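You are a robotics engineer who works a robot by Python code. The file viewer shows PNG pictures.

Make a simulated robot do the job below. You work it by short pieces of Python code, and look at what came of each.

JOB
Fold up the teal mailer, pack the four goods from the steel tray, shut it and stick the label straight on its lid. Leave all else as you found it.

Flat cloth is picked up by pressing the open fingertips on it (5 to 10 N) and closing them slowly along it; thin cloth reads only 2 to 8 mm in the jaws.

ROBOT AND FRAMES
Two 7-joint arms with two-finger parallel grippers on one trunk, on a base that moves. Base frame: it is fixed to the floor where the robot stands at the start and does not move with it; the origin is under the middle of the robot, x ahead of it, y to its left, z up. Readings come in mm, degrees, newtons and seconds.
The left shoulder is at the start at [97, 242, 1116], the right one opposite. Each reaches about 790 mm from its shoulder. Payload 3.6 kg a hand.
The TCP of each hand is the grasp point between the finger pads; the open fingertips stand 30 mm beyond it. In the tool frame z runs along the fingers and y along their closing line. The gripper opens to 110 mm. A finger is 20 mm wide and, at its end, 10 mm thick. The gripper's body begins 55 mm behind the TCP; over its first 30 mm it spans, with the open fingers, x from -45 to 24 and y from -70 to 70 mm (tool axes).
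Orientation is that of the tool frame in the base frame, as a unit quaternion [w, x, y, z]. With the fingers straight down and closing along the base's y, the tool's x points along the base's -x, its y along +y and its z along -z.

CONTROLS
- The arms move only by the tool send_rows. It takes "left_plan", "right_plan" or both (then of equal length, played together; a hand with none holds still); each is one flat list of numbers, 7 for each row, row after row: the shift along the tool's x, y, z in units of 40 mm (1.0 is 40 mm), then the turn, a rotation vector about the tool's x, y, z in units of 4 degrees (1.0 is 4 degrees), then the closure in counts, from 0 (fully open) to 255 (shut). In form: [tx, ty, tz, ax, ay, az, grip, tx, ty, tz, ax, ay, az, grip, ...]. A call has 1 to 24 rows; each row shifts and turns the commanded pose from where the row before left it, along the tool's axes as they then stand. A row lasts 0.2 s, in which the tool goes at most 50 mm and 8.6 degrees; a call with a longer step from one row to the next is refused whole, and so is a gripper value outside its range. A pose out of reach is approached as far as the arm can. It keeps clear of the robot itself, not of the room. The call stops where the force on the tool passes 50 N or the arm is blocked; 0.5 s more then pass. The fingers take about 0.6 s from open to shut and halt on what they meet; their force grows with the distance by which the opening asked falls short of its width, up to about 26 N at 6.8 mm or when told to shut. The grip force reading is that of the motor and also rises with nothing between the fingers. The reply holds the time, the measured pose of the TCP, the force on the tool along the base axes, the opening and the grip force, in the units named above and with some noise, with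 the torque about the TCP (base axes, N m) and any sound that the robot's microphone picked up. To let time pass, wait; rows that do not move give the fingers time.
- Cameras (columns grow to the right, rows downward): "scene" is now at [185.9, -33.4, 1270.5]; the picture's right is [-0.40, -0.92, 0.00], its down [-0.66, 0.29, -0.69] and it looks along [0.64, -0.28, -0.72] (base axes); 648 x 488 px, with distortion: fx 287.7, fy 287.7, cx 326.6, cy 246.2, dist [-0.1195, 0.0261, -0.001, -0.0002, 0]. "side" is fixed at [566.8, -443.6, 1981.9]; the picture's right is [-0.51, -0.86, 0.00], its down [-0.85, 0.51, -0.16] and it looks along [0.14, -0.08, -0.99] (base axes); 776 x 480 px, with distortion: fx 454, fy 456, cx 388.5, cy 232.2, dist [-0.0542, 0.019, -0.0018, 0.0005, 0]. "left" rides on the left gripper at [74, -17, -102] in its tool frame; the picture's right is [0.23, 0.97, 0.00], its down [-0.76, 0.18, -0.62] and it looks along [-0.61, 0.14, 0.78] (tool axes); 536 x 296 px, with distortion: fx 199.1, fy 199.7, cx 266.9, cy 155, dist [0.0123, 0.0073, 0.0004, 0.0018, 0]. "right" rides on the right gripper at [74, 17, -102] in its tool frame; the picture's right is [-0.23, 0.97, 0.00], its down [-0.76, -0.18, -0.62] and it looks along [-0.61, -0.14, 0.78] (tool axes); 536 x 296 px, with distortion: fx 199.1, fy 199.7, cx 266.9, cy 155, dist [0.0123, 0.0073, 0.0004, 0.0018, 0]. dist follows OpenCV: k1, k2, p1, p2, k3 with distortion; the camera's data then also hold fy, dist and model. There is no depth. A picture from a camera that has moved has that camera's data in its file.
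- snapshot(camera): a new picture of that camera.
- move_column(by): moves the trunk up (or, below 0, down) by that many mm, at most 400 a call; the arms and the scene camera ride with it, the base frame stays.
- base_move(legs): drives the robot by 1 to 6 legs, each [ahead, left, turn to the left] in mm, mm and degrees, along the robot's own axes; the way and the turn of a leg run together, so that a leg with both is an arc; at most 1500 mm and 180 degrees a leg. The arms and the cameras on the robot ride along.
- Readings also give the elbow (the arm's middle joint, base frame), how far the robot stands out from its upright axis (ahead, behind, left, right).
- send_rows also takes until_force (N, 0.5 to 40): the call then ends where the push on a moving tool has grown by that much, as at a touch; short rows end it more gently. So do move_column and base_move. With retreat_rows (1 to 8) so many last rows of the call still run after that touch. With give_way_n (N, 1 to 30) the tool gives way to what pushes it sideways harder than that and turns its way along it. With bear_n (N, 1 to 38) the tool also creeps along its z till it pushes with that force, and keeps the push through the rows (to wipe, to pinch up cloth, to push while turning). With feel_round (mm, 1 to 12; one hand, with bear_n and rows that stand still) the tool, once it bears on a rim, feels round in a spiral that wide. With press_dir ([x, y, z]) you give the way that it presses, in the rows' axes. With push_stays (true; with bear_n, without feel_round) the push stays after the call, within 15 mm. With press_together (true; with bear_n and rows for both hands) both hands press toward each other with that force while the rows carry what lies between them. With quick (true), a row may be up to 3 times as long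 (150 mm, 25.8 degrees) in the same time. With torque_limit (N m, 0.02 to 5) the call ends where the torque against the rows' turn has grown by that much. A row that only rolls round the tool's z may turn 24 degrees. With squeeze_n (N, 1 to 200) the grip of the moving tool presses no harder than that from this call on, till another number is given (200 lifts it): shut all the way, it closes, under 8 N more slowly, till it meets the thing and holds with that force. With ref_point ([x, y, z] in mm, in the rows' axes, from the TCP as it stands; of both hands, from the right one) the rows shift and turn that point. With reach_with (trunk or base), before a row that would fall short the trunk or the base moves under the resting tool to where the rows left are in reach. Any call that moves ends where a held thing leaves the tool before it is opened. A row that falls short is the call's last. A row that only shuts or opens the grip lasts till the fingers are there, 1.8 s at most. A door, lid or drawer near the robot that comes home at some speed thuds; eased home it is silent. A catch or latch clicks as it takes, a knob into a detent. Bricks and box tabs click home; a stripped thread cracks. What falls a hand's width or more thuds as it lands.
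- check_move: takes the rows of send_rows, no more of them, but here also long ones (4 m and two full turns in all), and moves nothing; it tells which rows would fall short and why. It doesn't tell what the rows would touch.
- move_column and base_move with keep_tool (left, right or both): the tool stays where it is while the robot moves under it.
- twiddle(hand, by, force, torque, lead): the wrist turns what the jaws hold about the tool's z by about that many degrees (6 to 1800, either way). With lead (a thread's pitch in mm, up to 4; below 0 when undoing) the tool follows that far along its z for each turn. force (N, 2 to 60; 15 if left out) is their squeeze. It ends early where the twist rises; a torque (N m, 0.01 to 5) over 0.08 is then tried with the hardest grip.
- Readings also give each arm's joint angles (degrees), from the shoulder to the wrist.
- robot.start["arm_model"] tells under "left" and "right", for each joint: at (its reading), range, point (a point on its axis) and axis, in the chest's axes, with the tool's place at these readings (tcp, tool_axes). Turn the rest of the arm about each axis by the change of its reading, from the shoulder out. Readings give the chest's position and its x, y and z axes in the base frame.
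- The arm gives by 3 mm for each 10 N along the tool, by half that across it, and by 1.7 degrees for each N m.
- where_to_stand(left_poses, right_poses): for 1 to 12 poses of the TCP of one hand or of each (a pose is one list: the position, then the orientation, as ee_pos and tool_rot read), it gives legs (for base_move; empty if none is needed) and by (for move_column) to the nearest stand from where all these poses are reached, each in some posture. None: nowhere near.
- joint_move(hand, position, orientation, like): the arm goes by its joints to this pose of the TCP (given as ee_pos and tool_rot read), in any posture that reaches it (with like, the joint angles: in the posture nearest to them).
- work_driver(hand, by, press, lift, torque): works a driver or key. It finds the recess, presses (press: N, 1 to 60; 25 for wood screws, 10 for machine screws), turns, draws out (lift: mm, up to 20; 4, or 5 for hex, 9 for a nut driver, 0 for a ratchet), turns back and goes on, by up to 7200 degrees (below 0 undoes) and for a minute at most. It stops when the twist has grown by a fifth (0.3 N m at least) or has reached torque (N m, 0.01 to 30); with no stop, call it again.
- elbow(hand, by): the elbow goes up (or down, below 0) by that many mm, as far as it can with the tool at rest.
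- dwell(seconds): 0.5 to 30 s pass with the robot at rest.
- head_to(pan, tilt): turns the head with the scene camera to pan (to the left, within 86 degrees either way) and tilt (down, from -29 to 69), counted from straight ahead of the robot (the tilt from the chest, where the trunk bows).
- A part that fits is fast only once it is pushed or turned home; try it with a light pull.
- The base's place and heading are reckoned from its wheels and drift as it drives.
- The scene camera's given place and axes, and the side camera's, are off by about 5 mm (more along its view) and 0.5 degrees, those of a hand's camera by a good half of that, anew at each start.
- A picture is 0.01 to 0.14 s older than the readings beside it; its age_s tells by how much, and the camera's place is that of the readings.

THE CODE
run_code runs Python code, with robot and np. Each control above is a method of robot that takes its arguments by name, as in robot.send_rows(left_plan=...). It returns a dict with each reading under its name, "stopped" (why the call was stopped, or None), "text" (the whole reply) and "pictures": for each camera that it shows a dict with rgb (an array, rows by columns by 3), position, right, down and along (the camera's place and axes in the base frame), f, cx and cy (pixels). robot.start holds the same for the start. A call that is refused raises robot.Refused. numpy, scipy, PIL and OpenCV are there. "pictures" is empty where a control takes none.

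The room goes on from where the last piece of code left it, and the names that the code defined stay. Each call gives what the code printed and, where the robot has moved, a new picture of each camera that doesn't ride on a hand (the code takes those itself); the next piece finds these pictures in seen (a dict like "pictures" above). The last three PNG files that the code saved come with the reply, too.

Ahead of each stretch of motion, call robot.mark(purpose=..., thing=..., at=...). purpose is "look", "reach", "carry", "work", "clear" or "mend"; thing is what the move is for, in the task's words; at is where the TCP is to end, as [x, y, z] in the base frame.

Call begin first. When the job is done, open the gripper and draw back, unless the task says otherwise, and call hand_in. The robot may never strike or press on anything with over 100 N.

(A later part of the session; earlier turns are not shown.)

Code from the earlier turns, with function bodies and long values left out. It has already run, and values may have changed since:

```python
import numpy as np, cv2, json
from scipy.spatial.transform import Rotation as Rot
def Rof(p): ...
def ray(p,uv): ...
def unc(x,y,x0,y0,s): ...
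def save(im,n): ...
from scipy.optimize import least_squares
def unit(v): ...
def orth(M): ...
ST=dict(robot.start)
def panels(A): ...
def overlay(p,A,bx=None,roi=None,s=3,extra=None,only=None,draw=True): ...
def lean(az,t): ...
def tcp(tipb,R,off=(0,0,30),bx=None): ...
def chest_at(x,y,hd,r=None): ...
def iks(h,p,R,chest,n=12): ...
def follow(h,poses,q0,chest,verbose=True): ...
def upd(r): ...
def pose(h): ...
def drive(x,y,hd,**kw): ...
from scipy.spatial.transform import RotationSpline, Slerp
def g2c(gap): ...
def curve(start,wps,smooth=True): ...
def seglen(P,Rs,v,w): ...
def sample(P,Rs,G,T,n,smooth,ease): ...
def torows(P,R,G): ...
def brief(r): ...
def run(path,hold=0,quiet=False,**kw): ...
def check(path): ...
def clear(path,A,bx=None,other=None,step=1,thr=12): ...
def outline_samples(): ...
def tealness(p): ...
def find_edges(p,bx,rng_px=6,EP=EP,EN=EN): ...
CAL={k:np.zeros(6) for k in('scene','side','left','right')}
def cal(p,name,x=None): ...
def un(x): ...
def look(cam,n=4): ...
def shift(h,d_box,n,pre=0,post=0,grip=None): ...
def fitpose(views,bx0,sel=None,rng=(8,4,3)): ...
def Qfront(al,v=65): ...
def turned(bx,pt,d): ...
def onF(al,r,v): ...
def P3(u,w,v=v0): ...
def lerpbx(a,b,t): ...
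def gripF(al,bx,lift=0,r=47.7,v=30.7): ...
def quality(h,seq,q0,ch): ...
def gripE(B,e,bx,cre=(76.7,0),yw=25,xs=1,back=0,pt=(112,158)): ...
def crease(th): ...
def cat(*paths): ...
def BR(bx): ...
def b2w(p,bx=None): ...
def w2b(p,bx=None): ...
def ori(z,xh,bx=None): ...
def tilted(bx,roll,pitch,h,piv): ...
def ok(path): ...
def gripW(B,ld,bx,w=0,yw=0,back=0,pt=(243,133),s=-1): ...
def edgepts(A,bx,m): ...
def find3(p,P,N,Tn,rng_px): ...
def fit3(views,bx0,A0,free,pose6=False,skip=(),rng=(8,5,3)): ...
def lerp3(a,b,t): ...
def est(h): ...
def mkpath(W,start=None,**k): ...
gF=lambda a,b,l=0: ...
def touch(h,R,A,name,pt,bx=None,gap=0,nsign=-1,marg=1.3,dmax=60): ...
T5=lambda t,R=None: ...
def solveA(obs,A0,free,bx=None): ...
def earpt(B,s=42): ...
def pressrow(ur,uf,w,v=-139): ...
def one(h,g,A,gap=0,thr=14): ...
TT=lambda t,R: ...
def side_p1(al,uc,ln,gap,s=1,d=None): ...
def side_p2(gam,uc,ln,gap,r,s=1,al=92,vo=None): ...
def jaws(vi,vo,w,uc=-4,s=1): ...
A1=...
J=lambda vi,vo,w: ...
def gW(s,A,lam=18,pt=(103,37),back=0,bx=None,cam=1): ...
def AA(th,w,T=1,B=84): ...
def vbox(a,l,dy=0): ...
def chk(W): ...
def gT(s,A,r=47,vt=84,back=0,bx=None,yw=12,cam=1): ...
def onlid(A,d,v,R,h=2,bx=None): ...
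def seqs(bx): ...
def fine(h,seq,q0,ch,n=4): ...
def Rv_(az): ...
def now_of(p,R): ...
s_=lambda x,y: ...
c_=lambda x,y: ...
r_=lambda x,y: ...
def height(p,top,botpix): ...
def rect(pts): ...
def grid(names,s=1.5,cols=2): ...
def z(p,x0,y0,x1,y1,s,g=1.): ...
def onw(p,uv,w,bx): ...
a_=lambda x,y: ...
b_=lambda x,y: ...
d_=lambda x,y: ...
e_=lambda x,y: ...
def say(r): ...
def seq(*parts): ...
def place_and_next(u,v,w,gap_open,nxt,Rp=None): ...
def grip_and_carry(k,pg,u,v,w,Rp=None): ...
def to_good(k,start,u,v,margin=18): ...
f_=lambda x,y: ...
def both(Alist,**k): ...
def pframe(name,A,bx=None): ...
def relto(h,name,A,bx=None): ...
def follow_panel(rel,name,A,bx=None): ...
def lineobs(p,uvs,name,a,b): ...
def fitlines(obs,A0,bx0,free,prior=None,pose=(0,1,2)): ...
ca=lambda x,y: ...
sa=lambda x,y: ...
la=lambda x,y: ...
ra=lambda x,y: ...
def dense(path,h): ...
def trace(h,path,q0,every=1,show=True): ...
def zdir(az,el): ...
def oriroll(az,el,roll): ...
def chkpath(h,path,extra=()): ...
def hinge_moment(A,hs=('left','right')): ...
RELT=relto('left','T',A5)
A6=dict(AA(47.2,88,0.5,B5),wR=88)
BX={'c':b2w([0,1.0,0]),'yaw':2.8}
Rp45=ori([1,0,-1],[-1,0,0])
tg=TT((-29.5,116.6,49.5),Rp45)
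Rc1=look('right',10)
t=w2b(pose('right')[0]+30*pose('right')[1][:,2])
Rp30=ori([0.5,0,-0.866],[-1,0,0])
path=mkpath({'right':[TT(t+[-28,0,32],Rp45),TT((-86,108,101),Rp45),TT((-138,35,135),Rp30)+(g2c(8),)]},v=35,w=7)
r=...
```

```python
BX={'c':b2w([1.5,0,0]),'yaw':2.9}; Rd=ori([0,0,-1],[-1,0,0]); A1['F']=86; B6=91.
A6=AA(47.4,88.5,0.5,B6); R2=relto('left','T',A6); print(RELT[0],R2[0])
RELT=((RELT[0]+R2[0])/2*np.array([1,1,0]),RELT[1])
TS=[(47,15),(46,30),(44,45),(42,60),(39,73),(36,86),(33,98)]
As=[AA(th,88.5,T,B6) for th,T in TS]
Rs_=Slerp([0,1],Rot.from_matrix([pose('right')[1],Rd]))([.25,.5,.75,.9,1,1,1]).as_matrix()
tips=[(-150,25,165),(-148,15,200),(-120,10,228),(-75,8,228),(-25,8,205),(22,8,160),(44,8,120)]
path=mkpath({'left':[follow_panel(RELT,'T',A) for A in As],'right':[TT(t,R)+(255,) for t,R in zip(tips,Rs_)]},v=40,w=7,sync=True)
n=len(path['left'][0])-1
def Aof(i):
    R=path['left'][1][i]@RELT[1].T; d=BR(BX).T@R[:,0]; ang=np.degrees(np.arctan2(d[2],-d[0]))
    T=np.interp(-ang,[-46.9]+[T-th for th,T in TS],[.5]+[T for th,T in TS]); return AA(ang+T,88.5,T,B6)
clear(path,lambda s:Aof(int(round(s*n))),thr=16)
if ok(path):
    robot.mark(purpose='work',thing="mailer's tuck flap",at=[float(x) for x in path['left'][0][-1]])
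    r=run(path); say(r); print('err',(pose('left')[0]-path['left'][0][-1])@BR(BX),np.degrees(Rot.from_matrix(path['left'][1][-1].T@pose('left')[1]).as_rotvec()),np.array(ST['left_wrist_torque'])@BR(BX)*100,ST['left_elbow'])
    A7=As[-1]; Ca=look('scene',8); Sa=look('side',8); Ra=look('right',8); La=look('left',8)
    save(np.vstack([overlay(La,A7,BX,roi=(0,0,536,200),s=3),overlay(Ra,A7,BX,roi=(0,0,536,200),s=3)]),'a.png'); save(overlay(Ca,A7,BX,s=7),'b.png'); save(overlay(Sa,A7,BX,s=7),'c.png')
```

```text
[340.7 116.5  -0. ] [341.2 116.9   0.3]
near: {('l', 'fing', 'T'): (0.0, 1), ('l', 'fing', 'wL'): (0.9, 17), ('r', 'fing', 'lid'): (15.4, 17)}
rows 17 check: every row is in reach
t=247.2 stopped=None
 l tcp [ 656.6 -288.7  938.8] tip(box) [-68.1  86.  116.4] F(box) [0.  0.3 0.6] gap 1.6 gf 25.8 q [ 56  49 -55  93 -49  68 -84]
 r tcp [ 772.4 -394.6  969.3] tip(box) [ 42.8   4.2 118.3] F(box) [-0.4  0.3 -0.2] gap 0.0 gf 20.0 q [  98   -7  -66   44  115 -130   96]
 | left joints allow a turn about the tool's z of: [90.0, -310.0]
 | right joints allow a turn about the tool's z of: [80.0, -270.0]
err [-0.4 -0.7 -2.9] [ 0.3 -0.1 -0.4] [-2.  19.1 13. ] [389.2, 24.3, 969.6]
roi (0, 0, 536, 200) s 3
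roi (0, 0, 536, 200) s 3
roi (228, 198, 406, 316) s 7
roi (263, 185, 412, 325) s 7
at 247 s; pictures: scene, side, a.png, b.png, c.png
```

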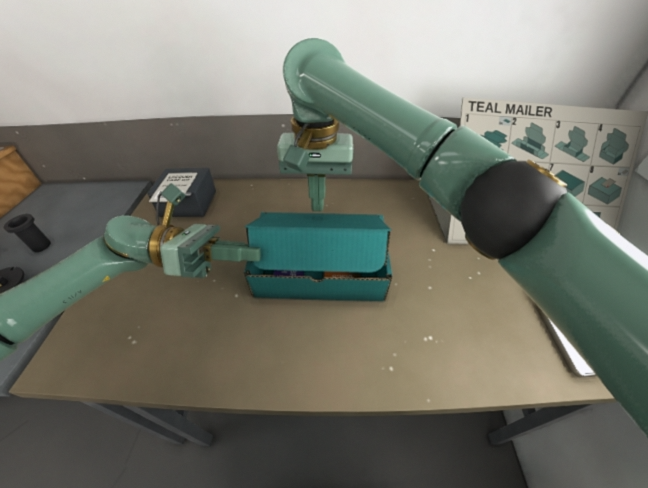

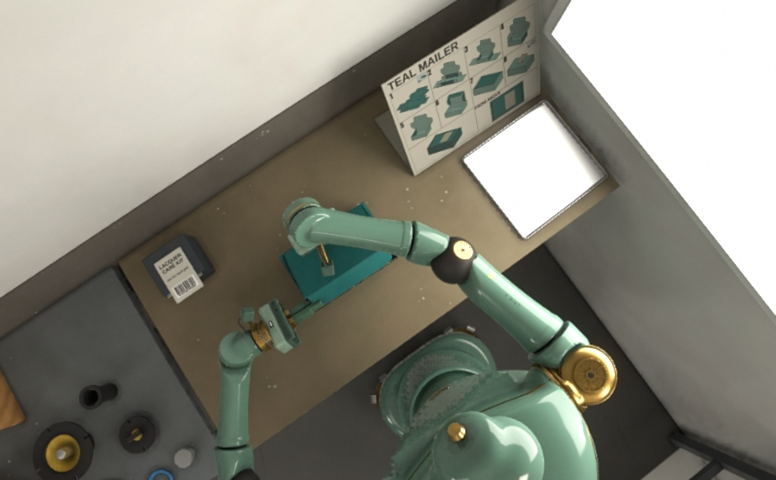

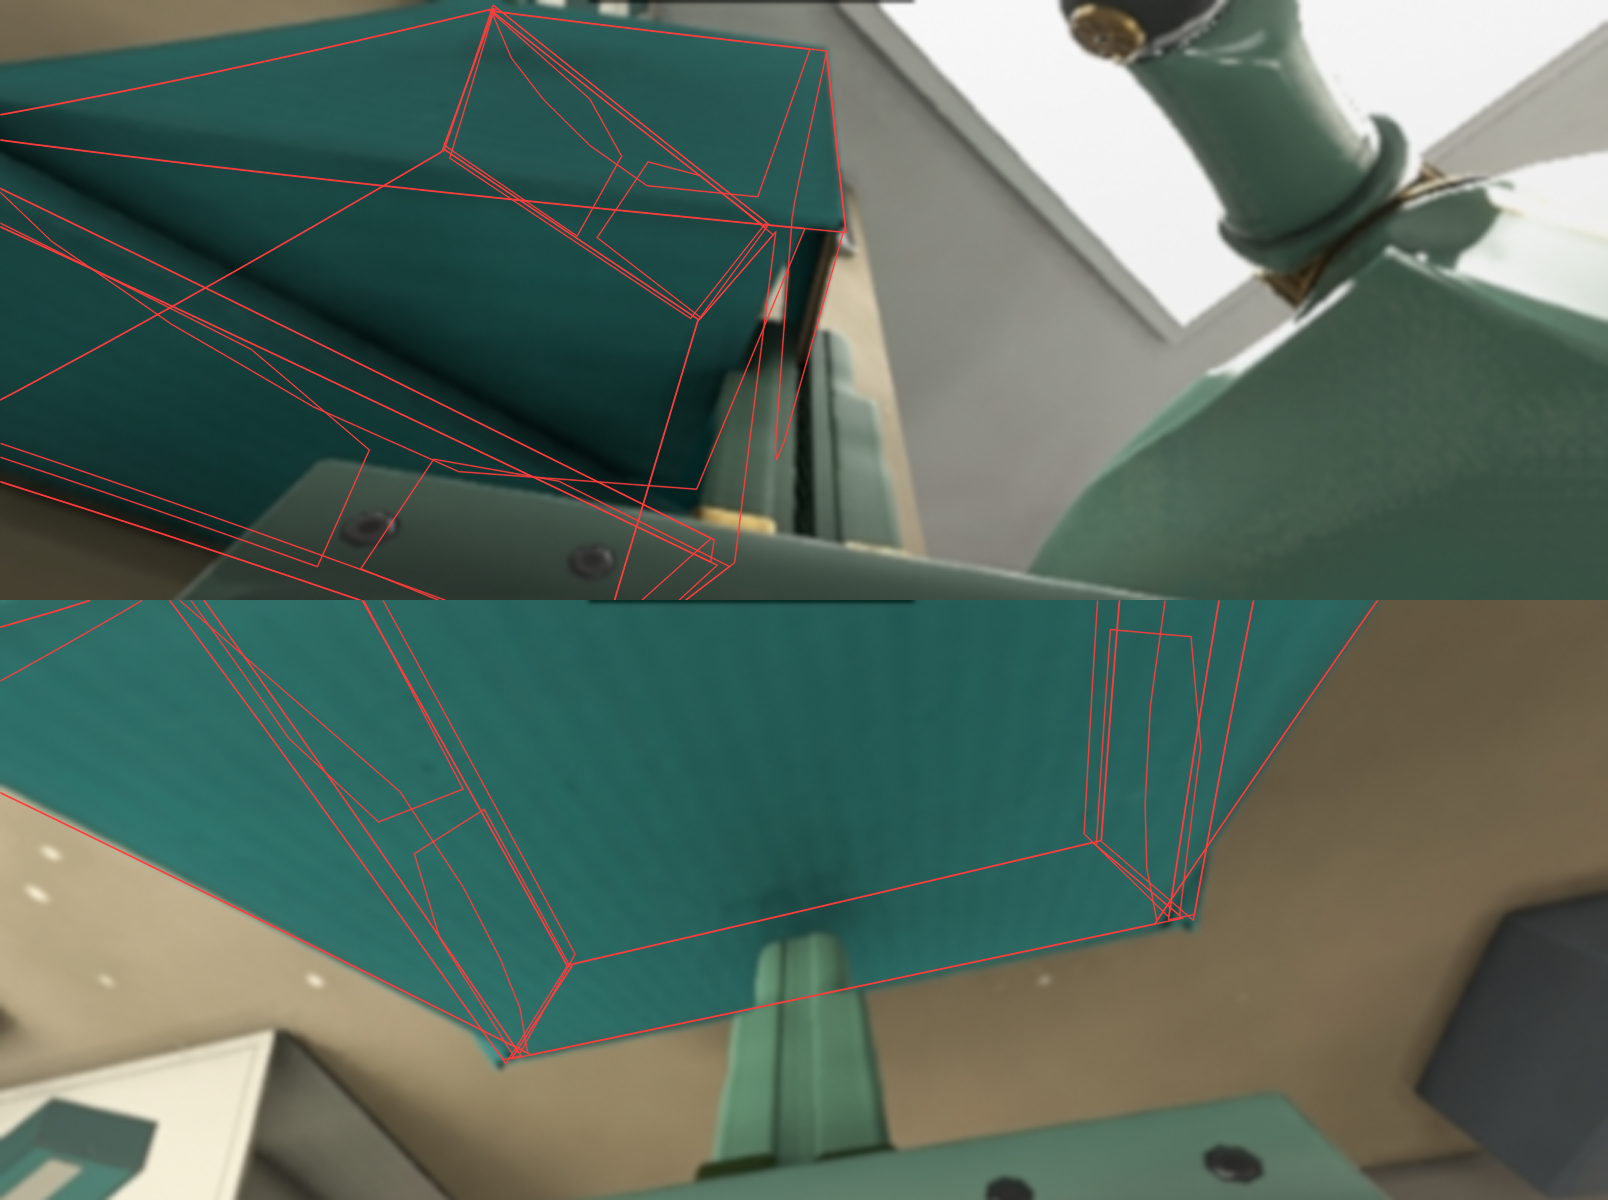

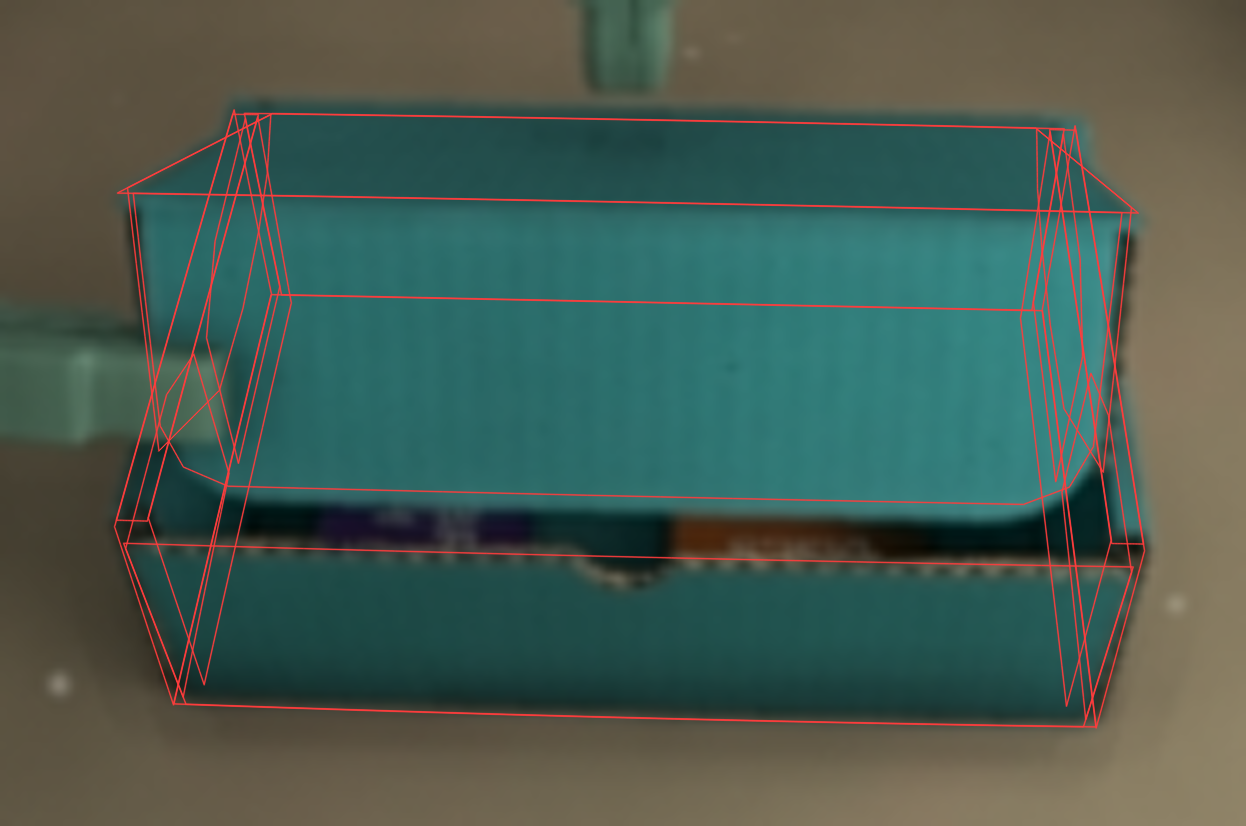

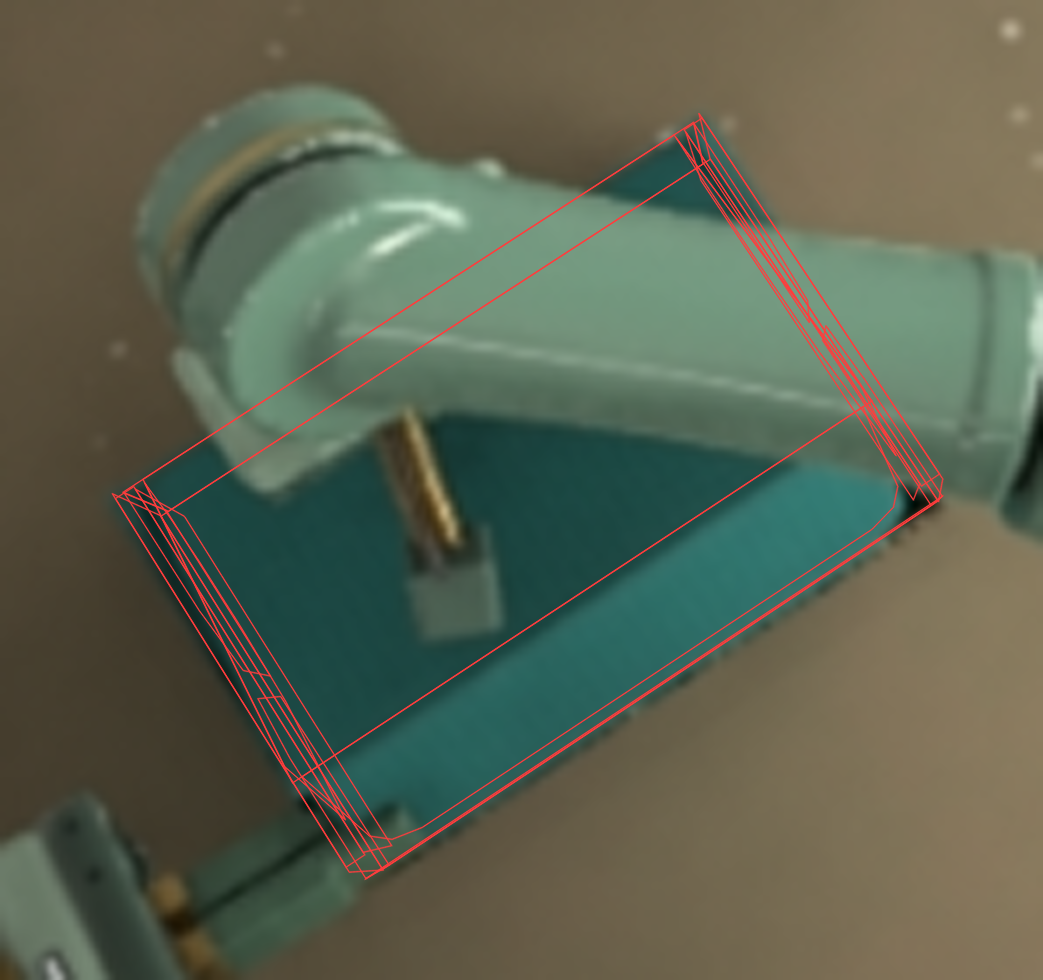

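```python
import inspect
Cb,Sb,Lb,Rb=[look(c,6) for c in('scene','side','left','right')]
save(overlay(Cb,A7,s=6,only=['lid','T','F','B','wL','wR','oL','oR']),'a.png')
save(overlay(Cb,A7,s=6,draw=False),'b.png')
save(overlay(Lb,A7,roi=(0,0,536,296),s=3,only=['lid','T','F','B','wL','wR','oL','oR']),'c.png')
```

```text
roi (228, 198, 406, 316) s 6
roi (228, 198, 406, 316) s 6
roi (0, 0, 536, 296) s 3
at 247 s; pictures: a.png, b.png, c.png
```

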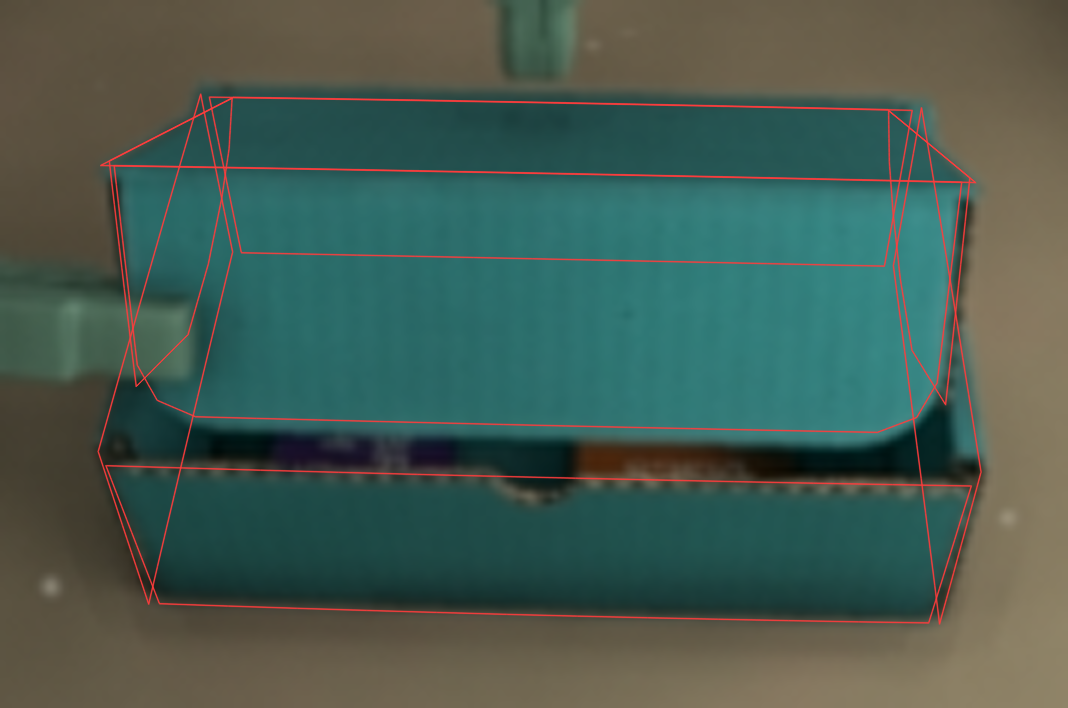

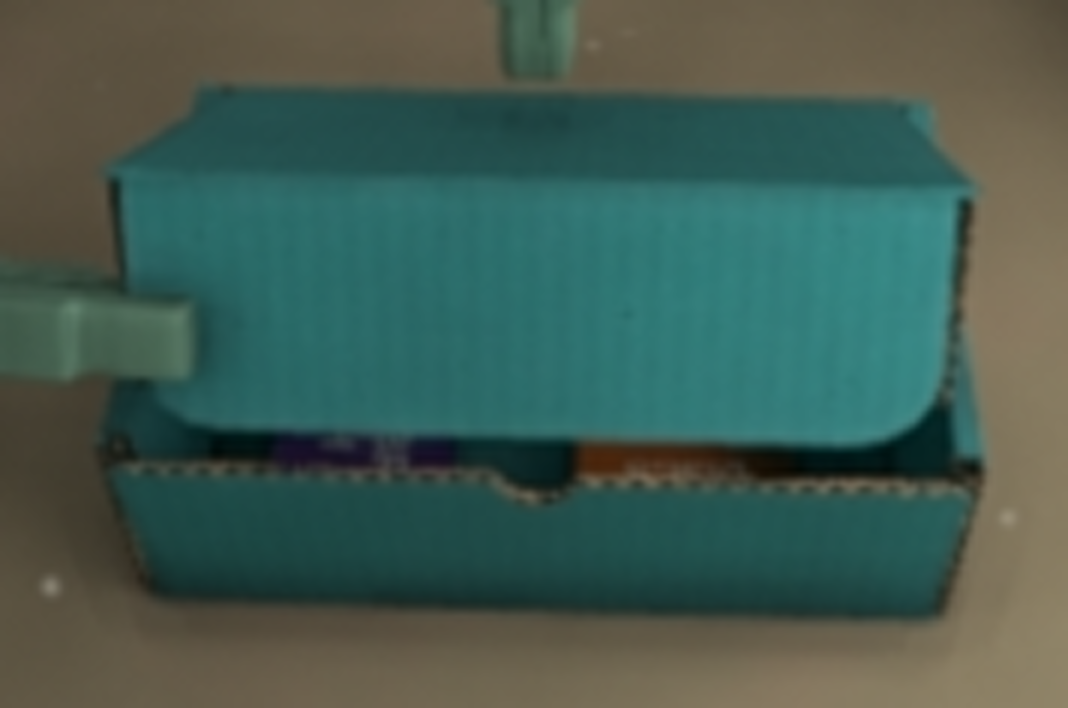

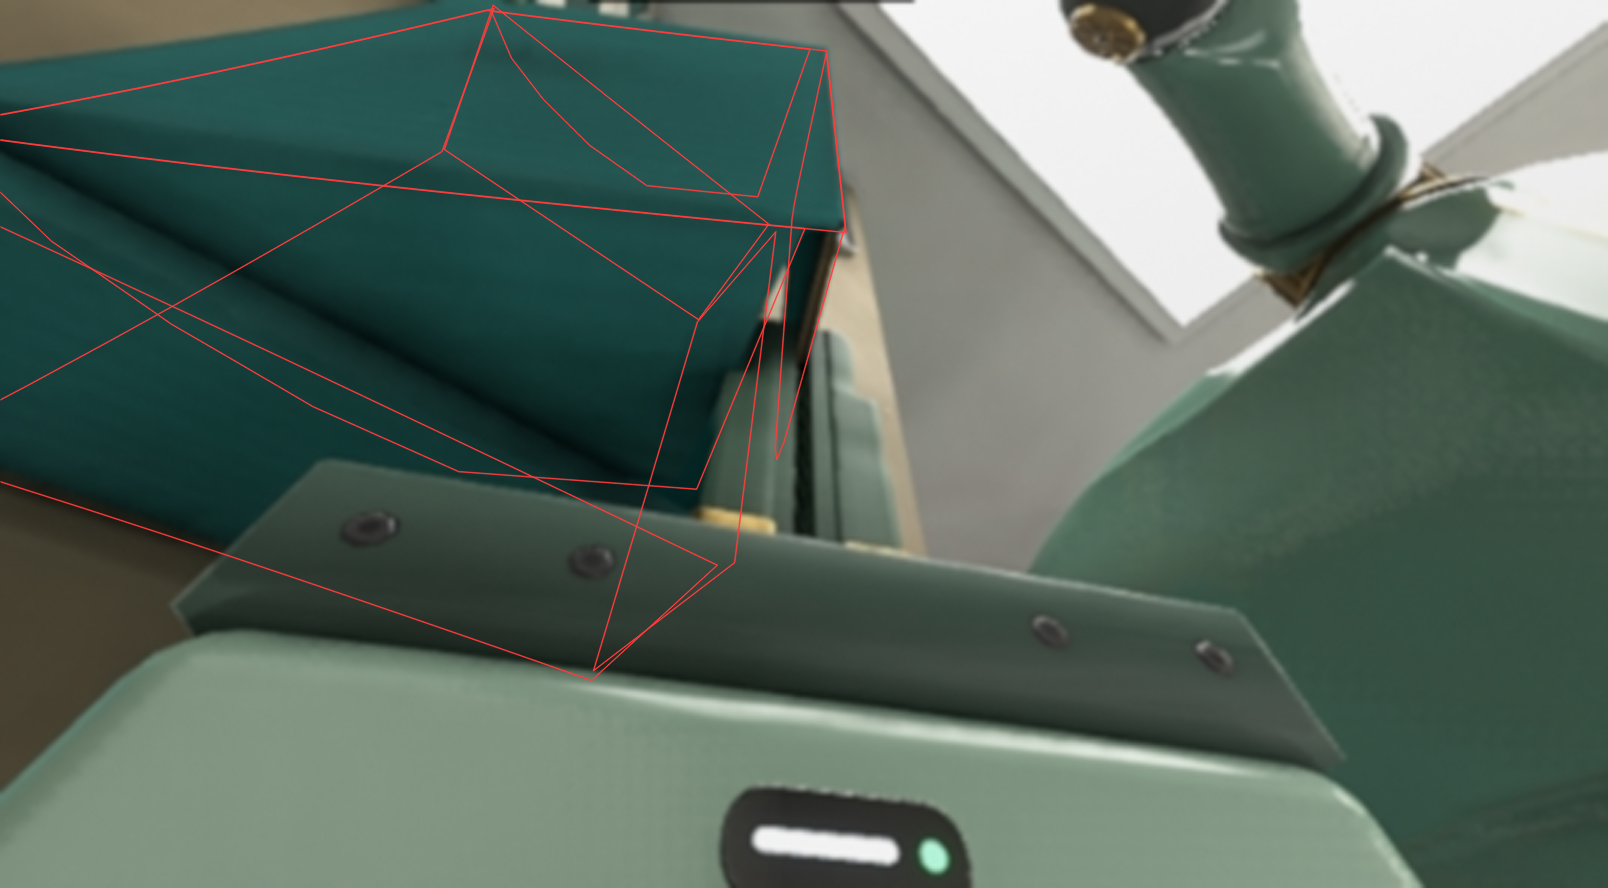

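```python
save(overlay(Sb,A7,s=8,only=['lid','T','F','B','oL','oR']),'a.png')
save(overlay(Sb,A7,s=8,draw=False),'b.png')
save(overlay(Rb,A7,roi=(0,0,536,296),s=3,only=['lid','T','F','B','oL','oR']),'c.png')
pn=panels(A7)
for k,q in(('lid',(151.5,0,0)),('lid',(301.5,0,0)),('T',(370.5,0,0)),('F',(-151.7,0,0))):
    print(k,pn[k][0]@np.array(q)+pn[k][1])
print(ST['left_force'],ST['left_wrist_torque'],ST['right_force'])
```

```text
roi (263, 185, 412, 325) s 8
roi (263, 185, 412, 325) s 8
roi (0, 0, 536, 296) s 3
lid [75.4  0.  74.8]
lid [-50.4   0.  156.5]
T [-79.6   0.   93.9]
F [-81.9   0.   74.8]
[0.0, 0.3, 0.6] [-0.03, 0.19, 0.13] [-0.4, 0.3, -0.2]
at 247 s; pictures: a.png, b.png, c.png
```

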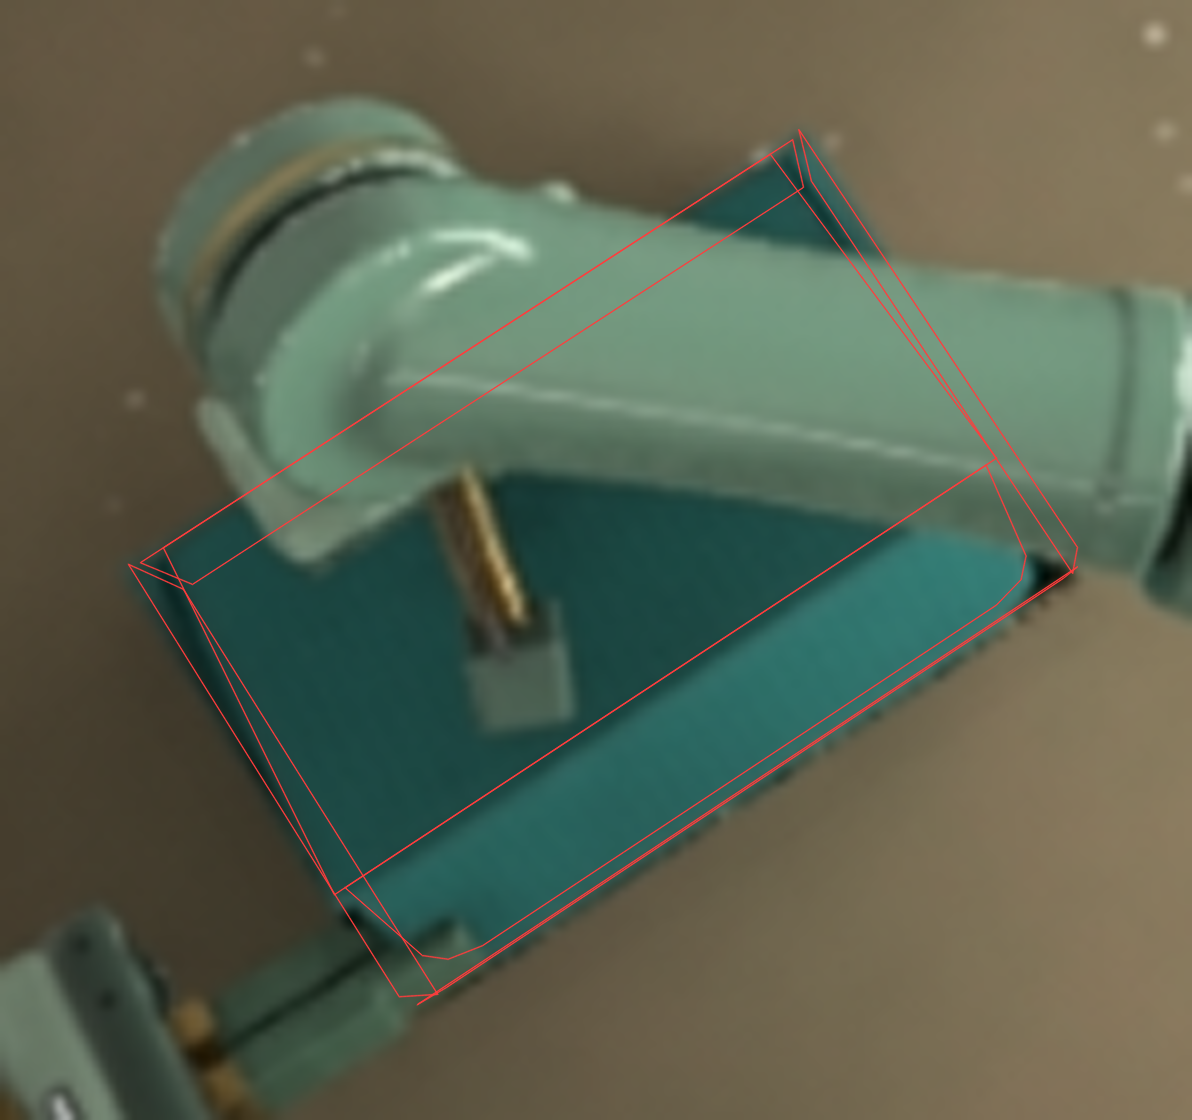

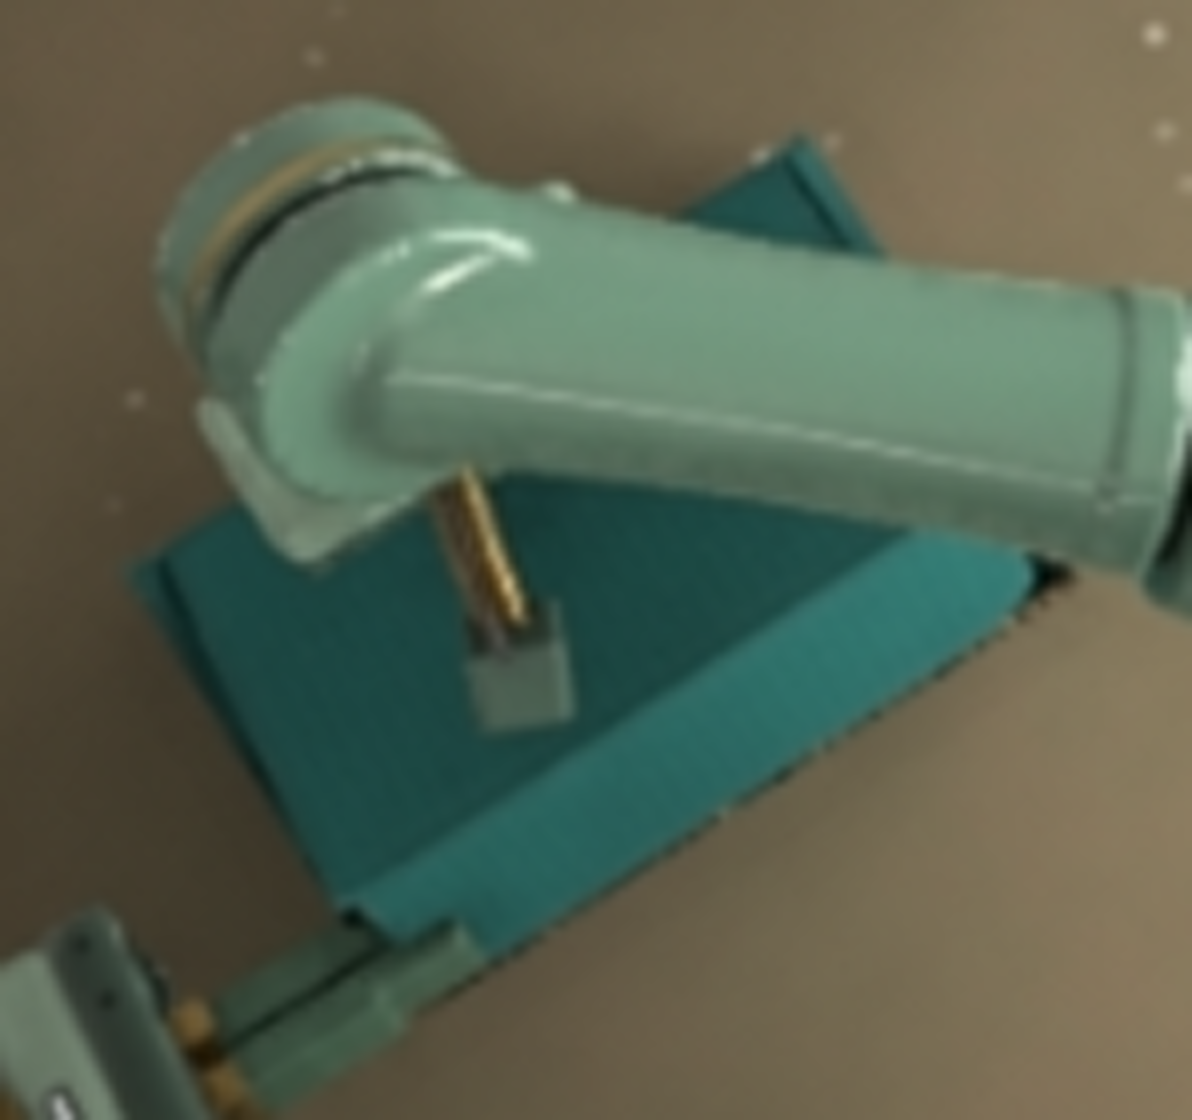

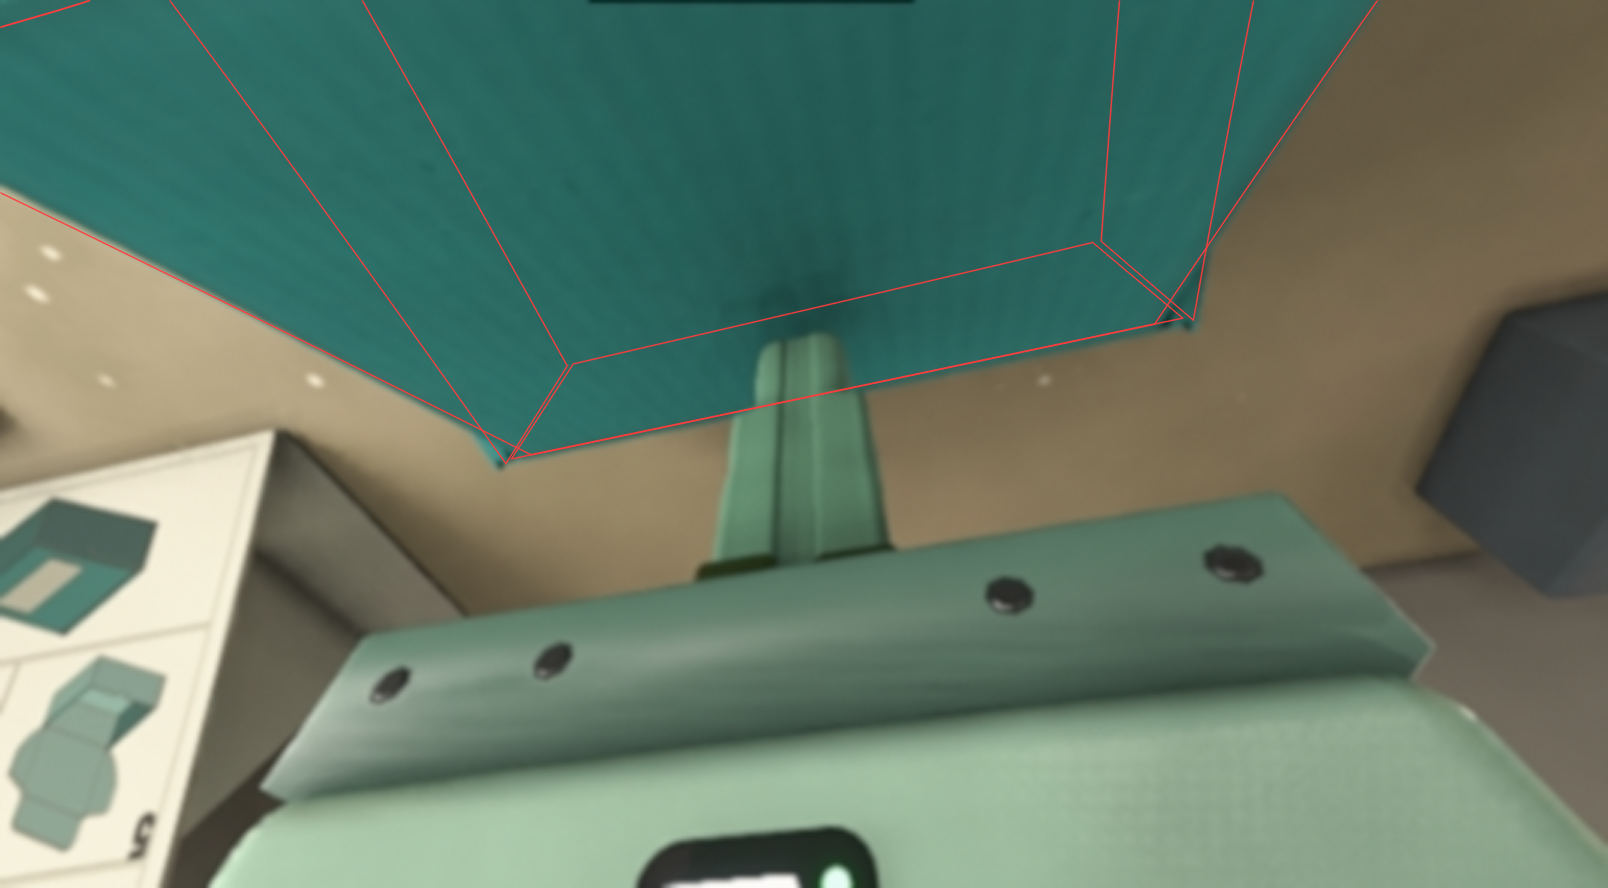

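```python
def edge3(obsl,bx=None):
    "lines along v: returns (u,w)"
    def res(x):
        r=[]
        for p,uv in obsl:
            P0=b2w([x[0],-50,x[1]],bx);P1=b2w([x[0],50,x[1]],bx)
            o,d=ray(p,np.array(uv,float)); n=unit(np.cross(d,P1-P0)); r.append((P0-o)@n)
        return r
    so=least_squares(res,[0,80.]); return so.x.round(1),np.round(so.fun,1)
c=lambda L:[(Cb,unc(x,y,228,198,6)) for x,y in L]
s_=lambda L:[(Sb,unc(x,y,263,185,8)) for x,y in L]
print('tip',edge3(c([(250,431),(550,437),(860,445)])+s_([(500,955),(750,788),(1000,618)])))
print('crease',edge3(c([(130,176),(540,183),(950,192)])+s_([(360,905),(620,722),(900,537)])))
print('front top',edge3(c([(150,468),(450,474),(650,482),(940,490)])+s_([(450,995),(720,813),(1050,588)])))
print('hinge',edge3(c([(230,87),(900,101)])+s_([(165,550),(240,507),(690,213),(780,152)])))
print('front bottom',edge3(c([(200,597),(900,617)])+s_([(450,995)])))
save(z(Sb,310,250,400,315,14,0.7),'a.png')
print(RELT)
```

```text
tip (array([-84.3,  94.4]), array([ 0.1, -0.3,  0.1,  0.5,  0.2, -0.8]))
crease (array([-55.1, 157.3]), array([ 0.1, -0.1,  0. ,  1.8, -0.9, -0.9]))
front top (array([-84.3,  76.9]), array([-0.2, -0.8,  0.1,  0.8,  1. ,  0.2, -1.2]))
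hinge (array([72.2, 81.4]), array([-0.2,  0.2, -0.6,  0.8,  0.3, -0.4]))
front bottom (array([-80.2,   8.7]), array([-0.4,  0.4, -0. ]))
(array([341. , 116.7,   0. ]), array([[-1. ,  0. ,  0.1],
       [-0.1,  0. , -1. ],
       [-0. , -1. , -0. ]]))
at 247 s; pictures: a.png
```

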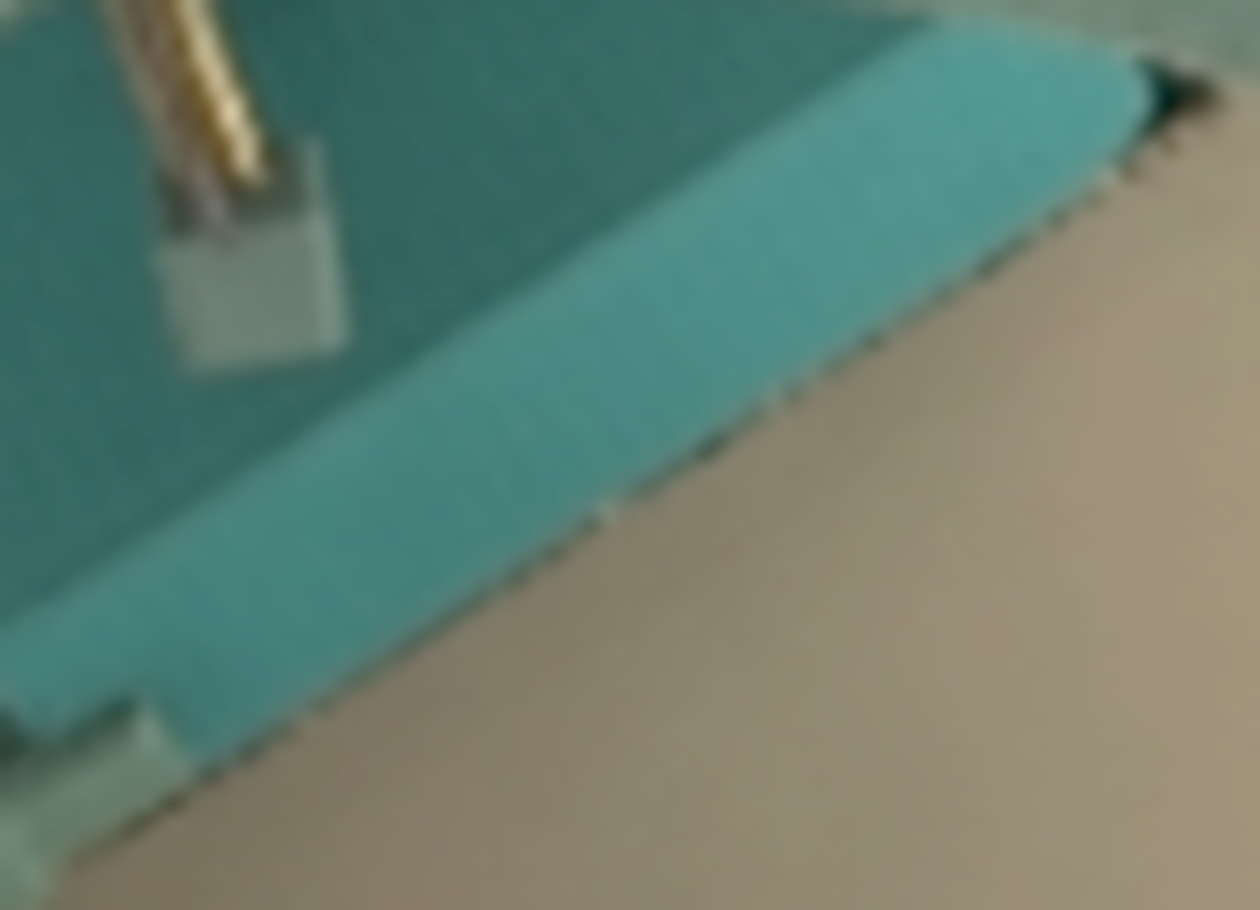

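```python
def fing(h,gap):
    p,R=pose(h); out=[]
    for s in(1,-1):
        y0=s*gap/2;y1=s*(gap/2+10)
        for zz in(30,3):
            out.append([p+R@np.array(q) for q in[(10,y0,zz),(10,y1,zz),(-10,y1,zz),(-10,y0,zz)]])
        for xx in(10,-10):
            out.append([p+R@np.array(q) for q in[(xx,y1,30),(xx,y1,3)]])
    return out
ex=fing('left',2.6)+fing('right',0)
save(overlay(Sb,A7,roi=(290,280,340,322),s=20,extra=ex,draw=False),'a.png')
save(overlay(Cb,A7,roi=(215,190,335,290),s=9,extra=ex,draw=False),'b.png')
```

```text
roi (290, 280, 340, 322) s 20
roi (215, 190, 335, 290) s 9
at 247 s; pictures: a.png, b.png
```

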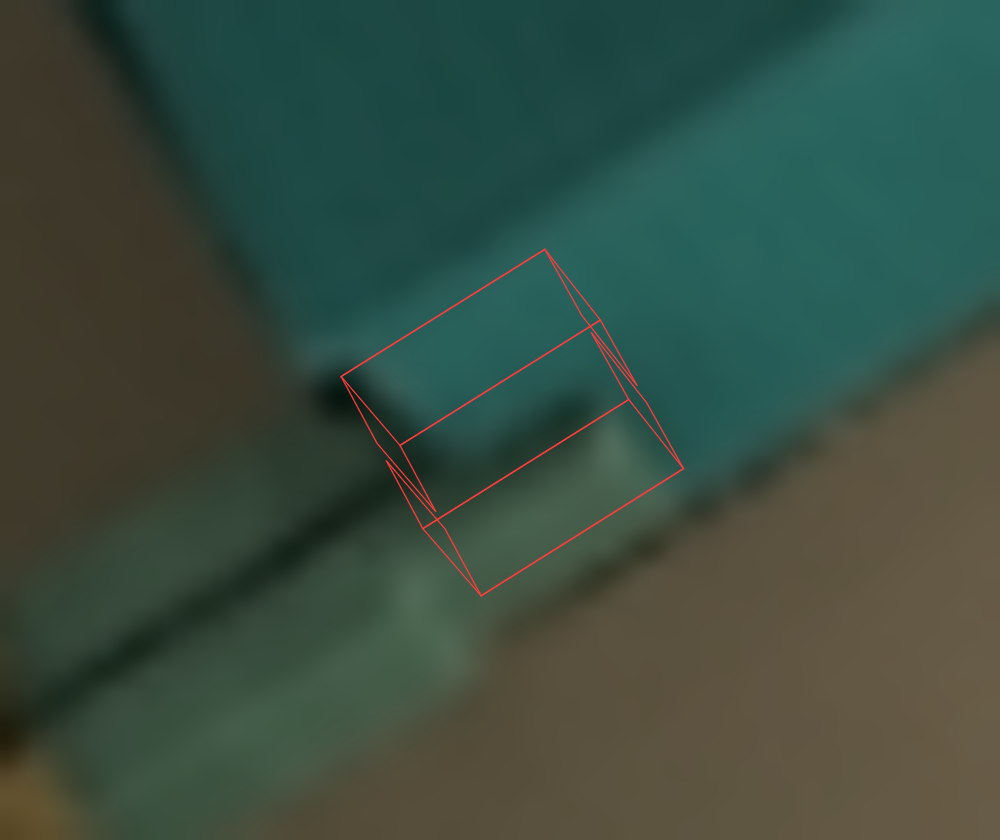

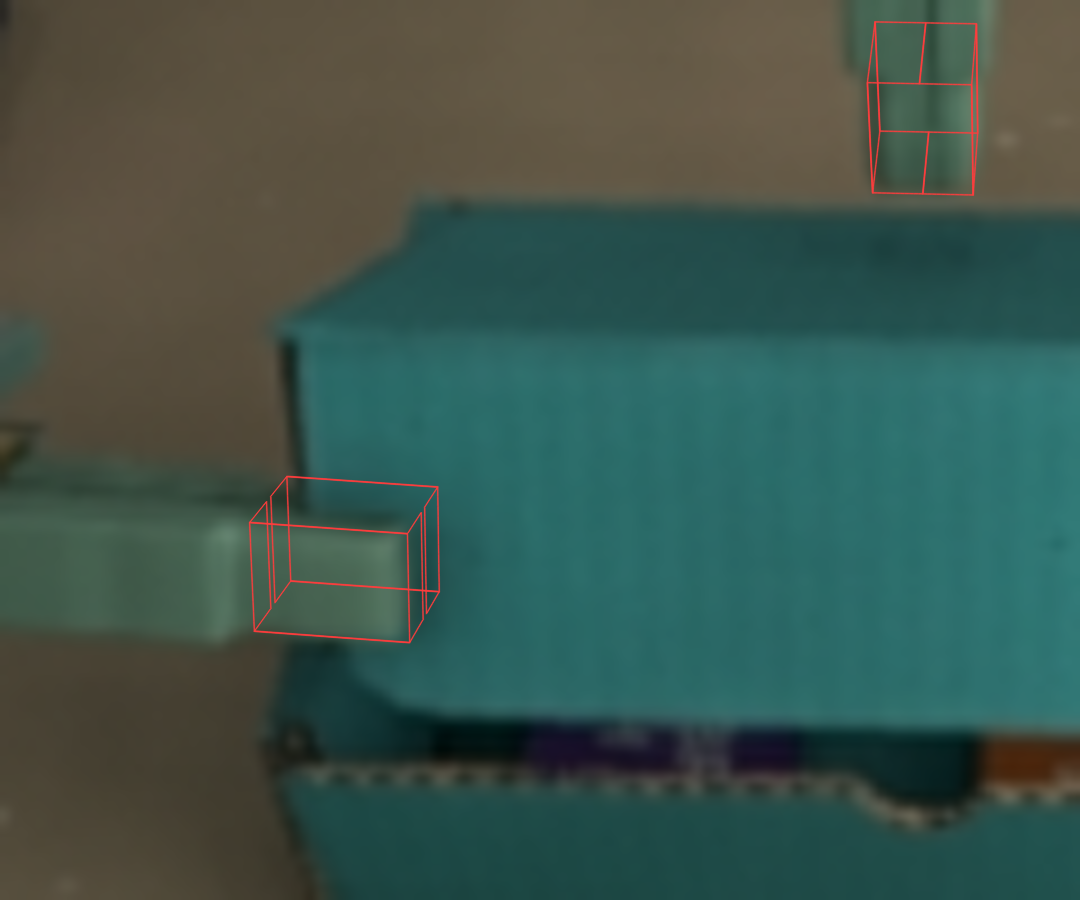

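```python
p,R=pose('left')
for uv in[(200,608),(30,718),(330,528)]:
    o,d=ray(Sb,unc(*uv,290,280,20)); P0=p+R@[10,0,0]; t=(P0[2]-o[2])/d[2]; X=o+t*d; print(R.T@(X-p), w2b(X))
o,d=ray(Sb,unc(612,428,290,280,20)); P0=p+R@[10,11.3*np.sign(-(R.T@BR(BX)[:,0])[1]),30]; t=(P0[2]-o[2])/d[2]; print('corner',w2b(o+t*d)-w2b(P0))
def shifted(p,d): q=dict(p); q['position']=np.array(p['position'])+BR(BX)@np.array(d,float); return q
for du in(3,4):
    S2=shifted(Sb,(du,0,0)); s_=lambda L:[(S2,unc(x,y,263,185,8)) for x,y in L]
    print(du,'tip',edge3(c([(250,431),(550,437),(860,445)])+s_([(500,955),(750,788),(1000,618)]))[0],
    'crease',edge3(c([(130,176),(540,183),(950,192)])+s_([(360,905),(620,722),(900,537)]))[0],
    'front top',edge3(c([(150,468),(450,474),(650,482),(940,490)])+s_([(450,995),(720,813),(1050,588)]))[0],
    'hinge',edge3(c([(230,87),(900,101)])+s_([(165,550),(240,507),(690,213),(780,152)]))[0])
r_=lambda L:[(Rb,unc(x,y,0,0,3)) for x,y in L]
print('hinge scene+right',edge3(c([(230,87),(900,101)])+r_([(560,452),(700,422),(950,370),(1140,331)])))
print(relto('left','T',A7)[0],RELT[0], Rot.from_matrix(relto('left','T',A7)[1].T@RELT[1]).as_rotvec(degrees=True))
print(np.round(RELT[1],3))
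```

```text
[  7.3   3.2 -23.4] [-66.8 138.9 126.8]
[  6.2   2.9 -45.9] [-66.6 161.5 126.8]
[ 7.9  3.7 -6.3] [-67.3 121.9 126.8]
corner [-1.7  3.3  0. ]
3 tip [-81.   90.4] crease [-51.8 154.3] front top [-80.9  72.6] hinge [75.9 78.4]
4 tip [-79.9  89. ] crease [-50.7 153.3] front top [-79.8  71.2] hinge [77.1 77.4]
hinge scene+right (array([73.3, 80.5]), array([-0.2,  0.2, -0.1,  0.2,  0.1, -0.1]))
[343.8 116.    0.9] [341.  116.7   0. ] [-0.3  0.1  0.4]
[[-1.   0.   0.1]
 [-0.1  0.  -1. ]
 [-0.  -1.  -0. ]]
at 247 s; pictures: none, as the robot has not moved
```

```python
CALside_old=CAL['side'].copy()
CAL['side']=CAL['side']+np.r_[Rof(Sb)@(BR(BX)@np.array([3.,-1.5,0])),0,0,0]
robot.mark(purpose='work',thing='lid of the teal mailer',at=[float(x) for x in pose('right')[0]+[0,0,-21]])
r=upd(robot.send_rows(right_plan=shift('right',(0,0,-12),2)+shift('right',(0,0,-12),4),until_force=8)); brief(r); say(r)
print(w2b(pose('right')[0]+pose('right')[1]@[0,0,30]))
```

```text
t=248.9 stopped=stopped in row 6 (right hand): the force on the tool changed by as much as was asked; the commanded pose now lies on the row's line, as far along as the tool got
 l tcp [ 656.8 -288.2  938.8] tip(box) [-67.9  86.5 116.4] F(box) [-0.5 -0.7 -0.1] gap 1.7 gf 25.9 q [ 56  49 -55  93 -49  68 -83]
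 r tcp [ 772.8 -392.5  955.5] tip(box) [ 43.4   6.3 104.5] F(box) [0.2 0.1 0.8] gap 0.0 gf 20.5 q [  96   -7  -66   44  113 -128   95]
 | right joints allow a turn about the tool's z of: [80.0, -270.0]
 | stopped in row 6 (right hand): the force on the tool changed by as much as was asked; the commanded pose now lies on the row's line, as far along as the tool got
[ 43.4   6.3 104.5]
at 249 s; pictures: scene, side
```

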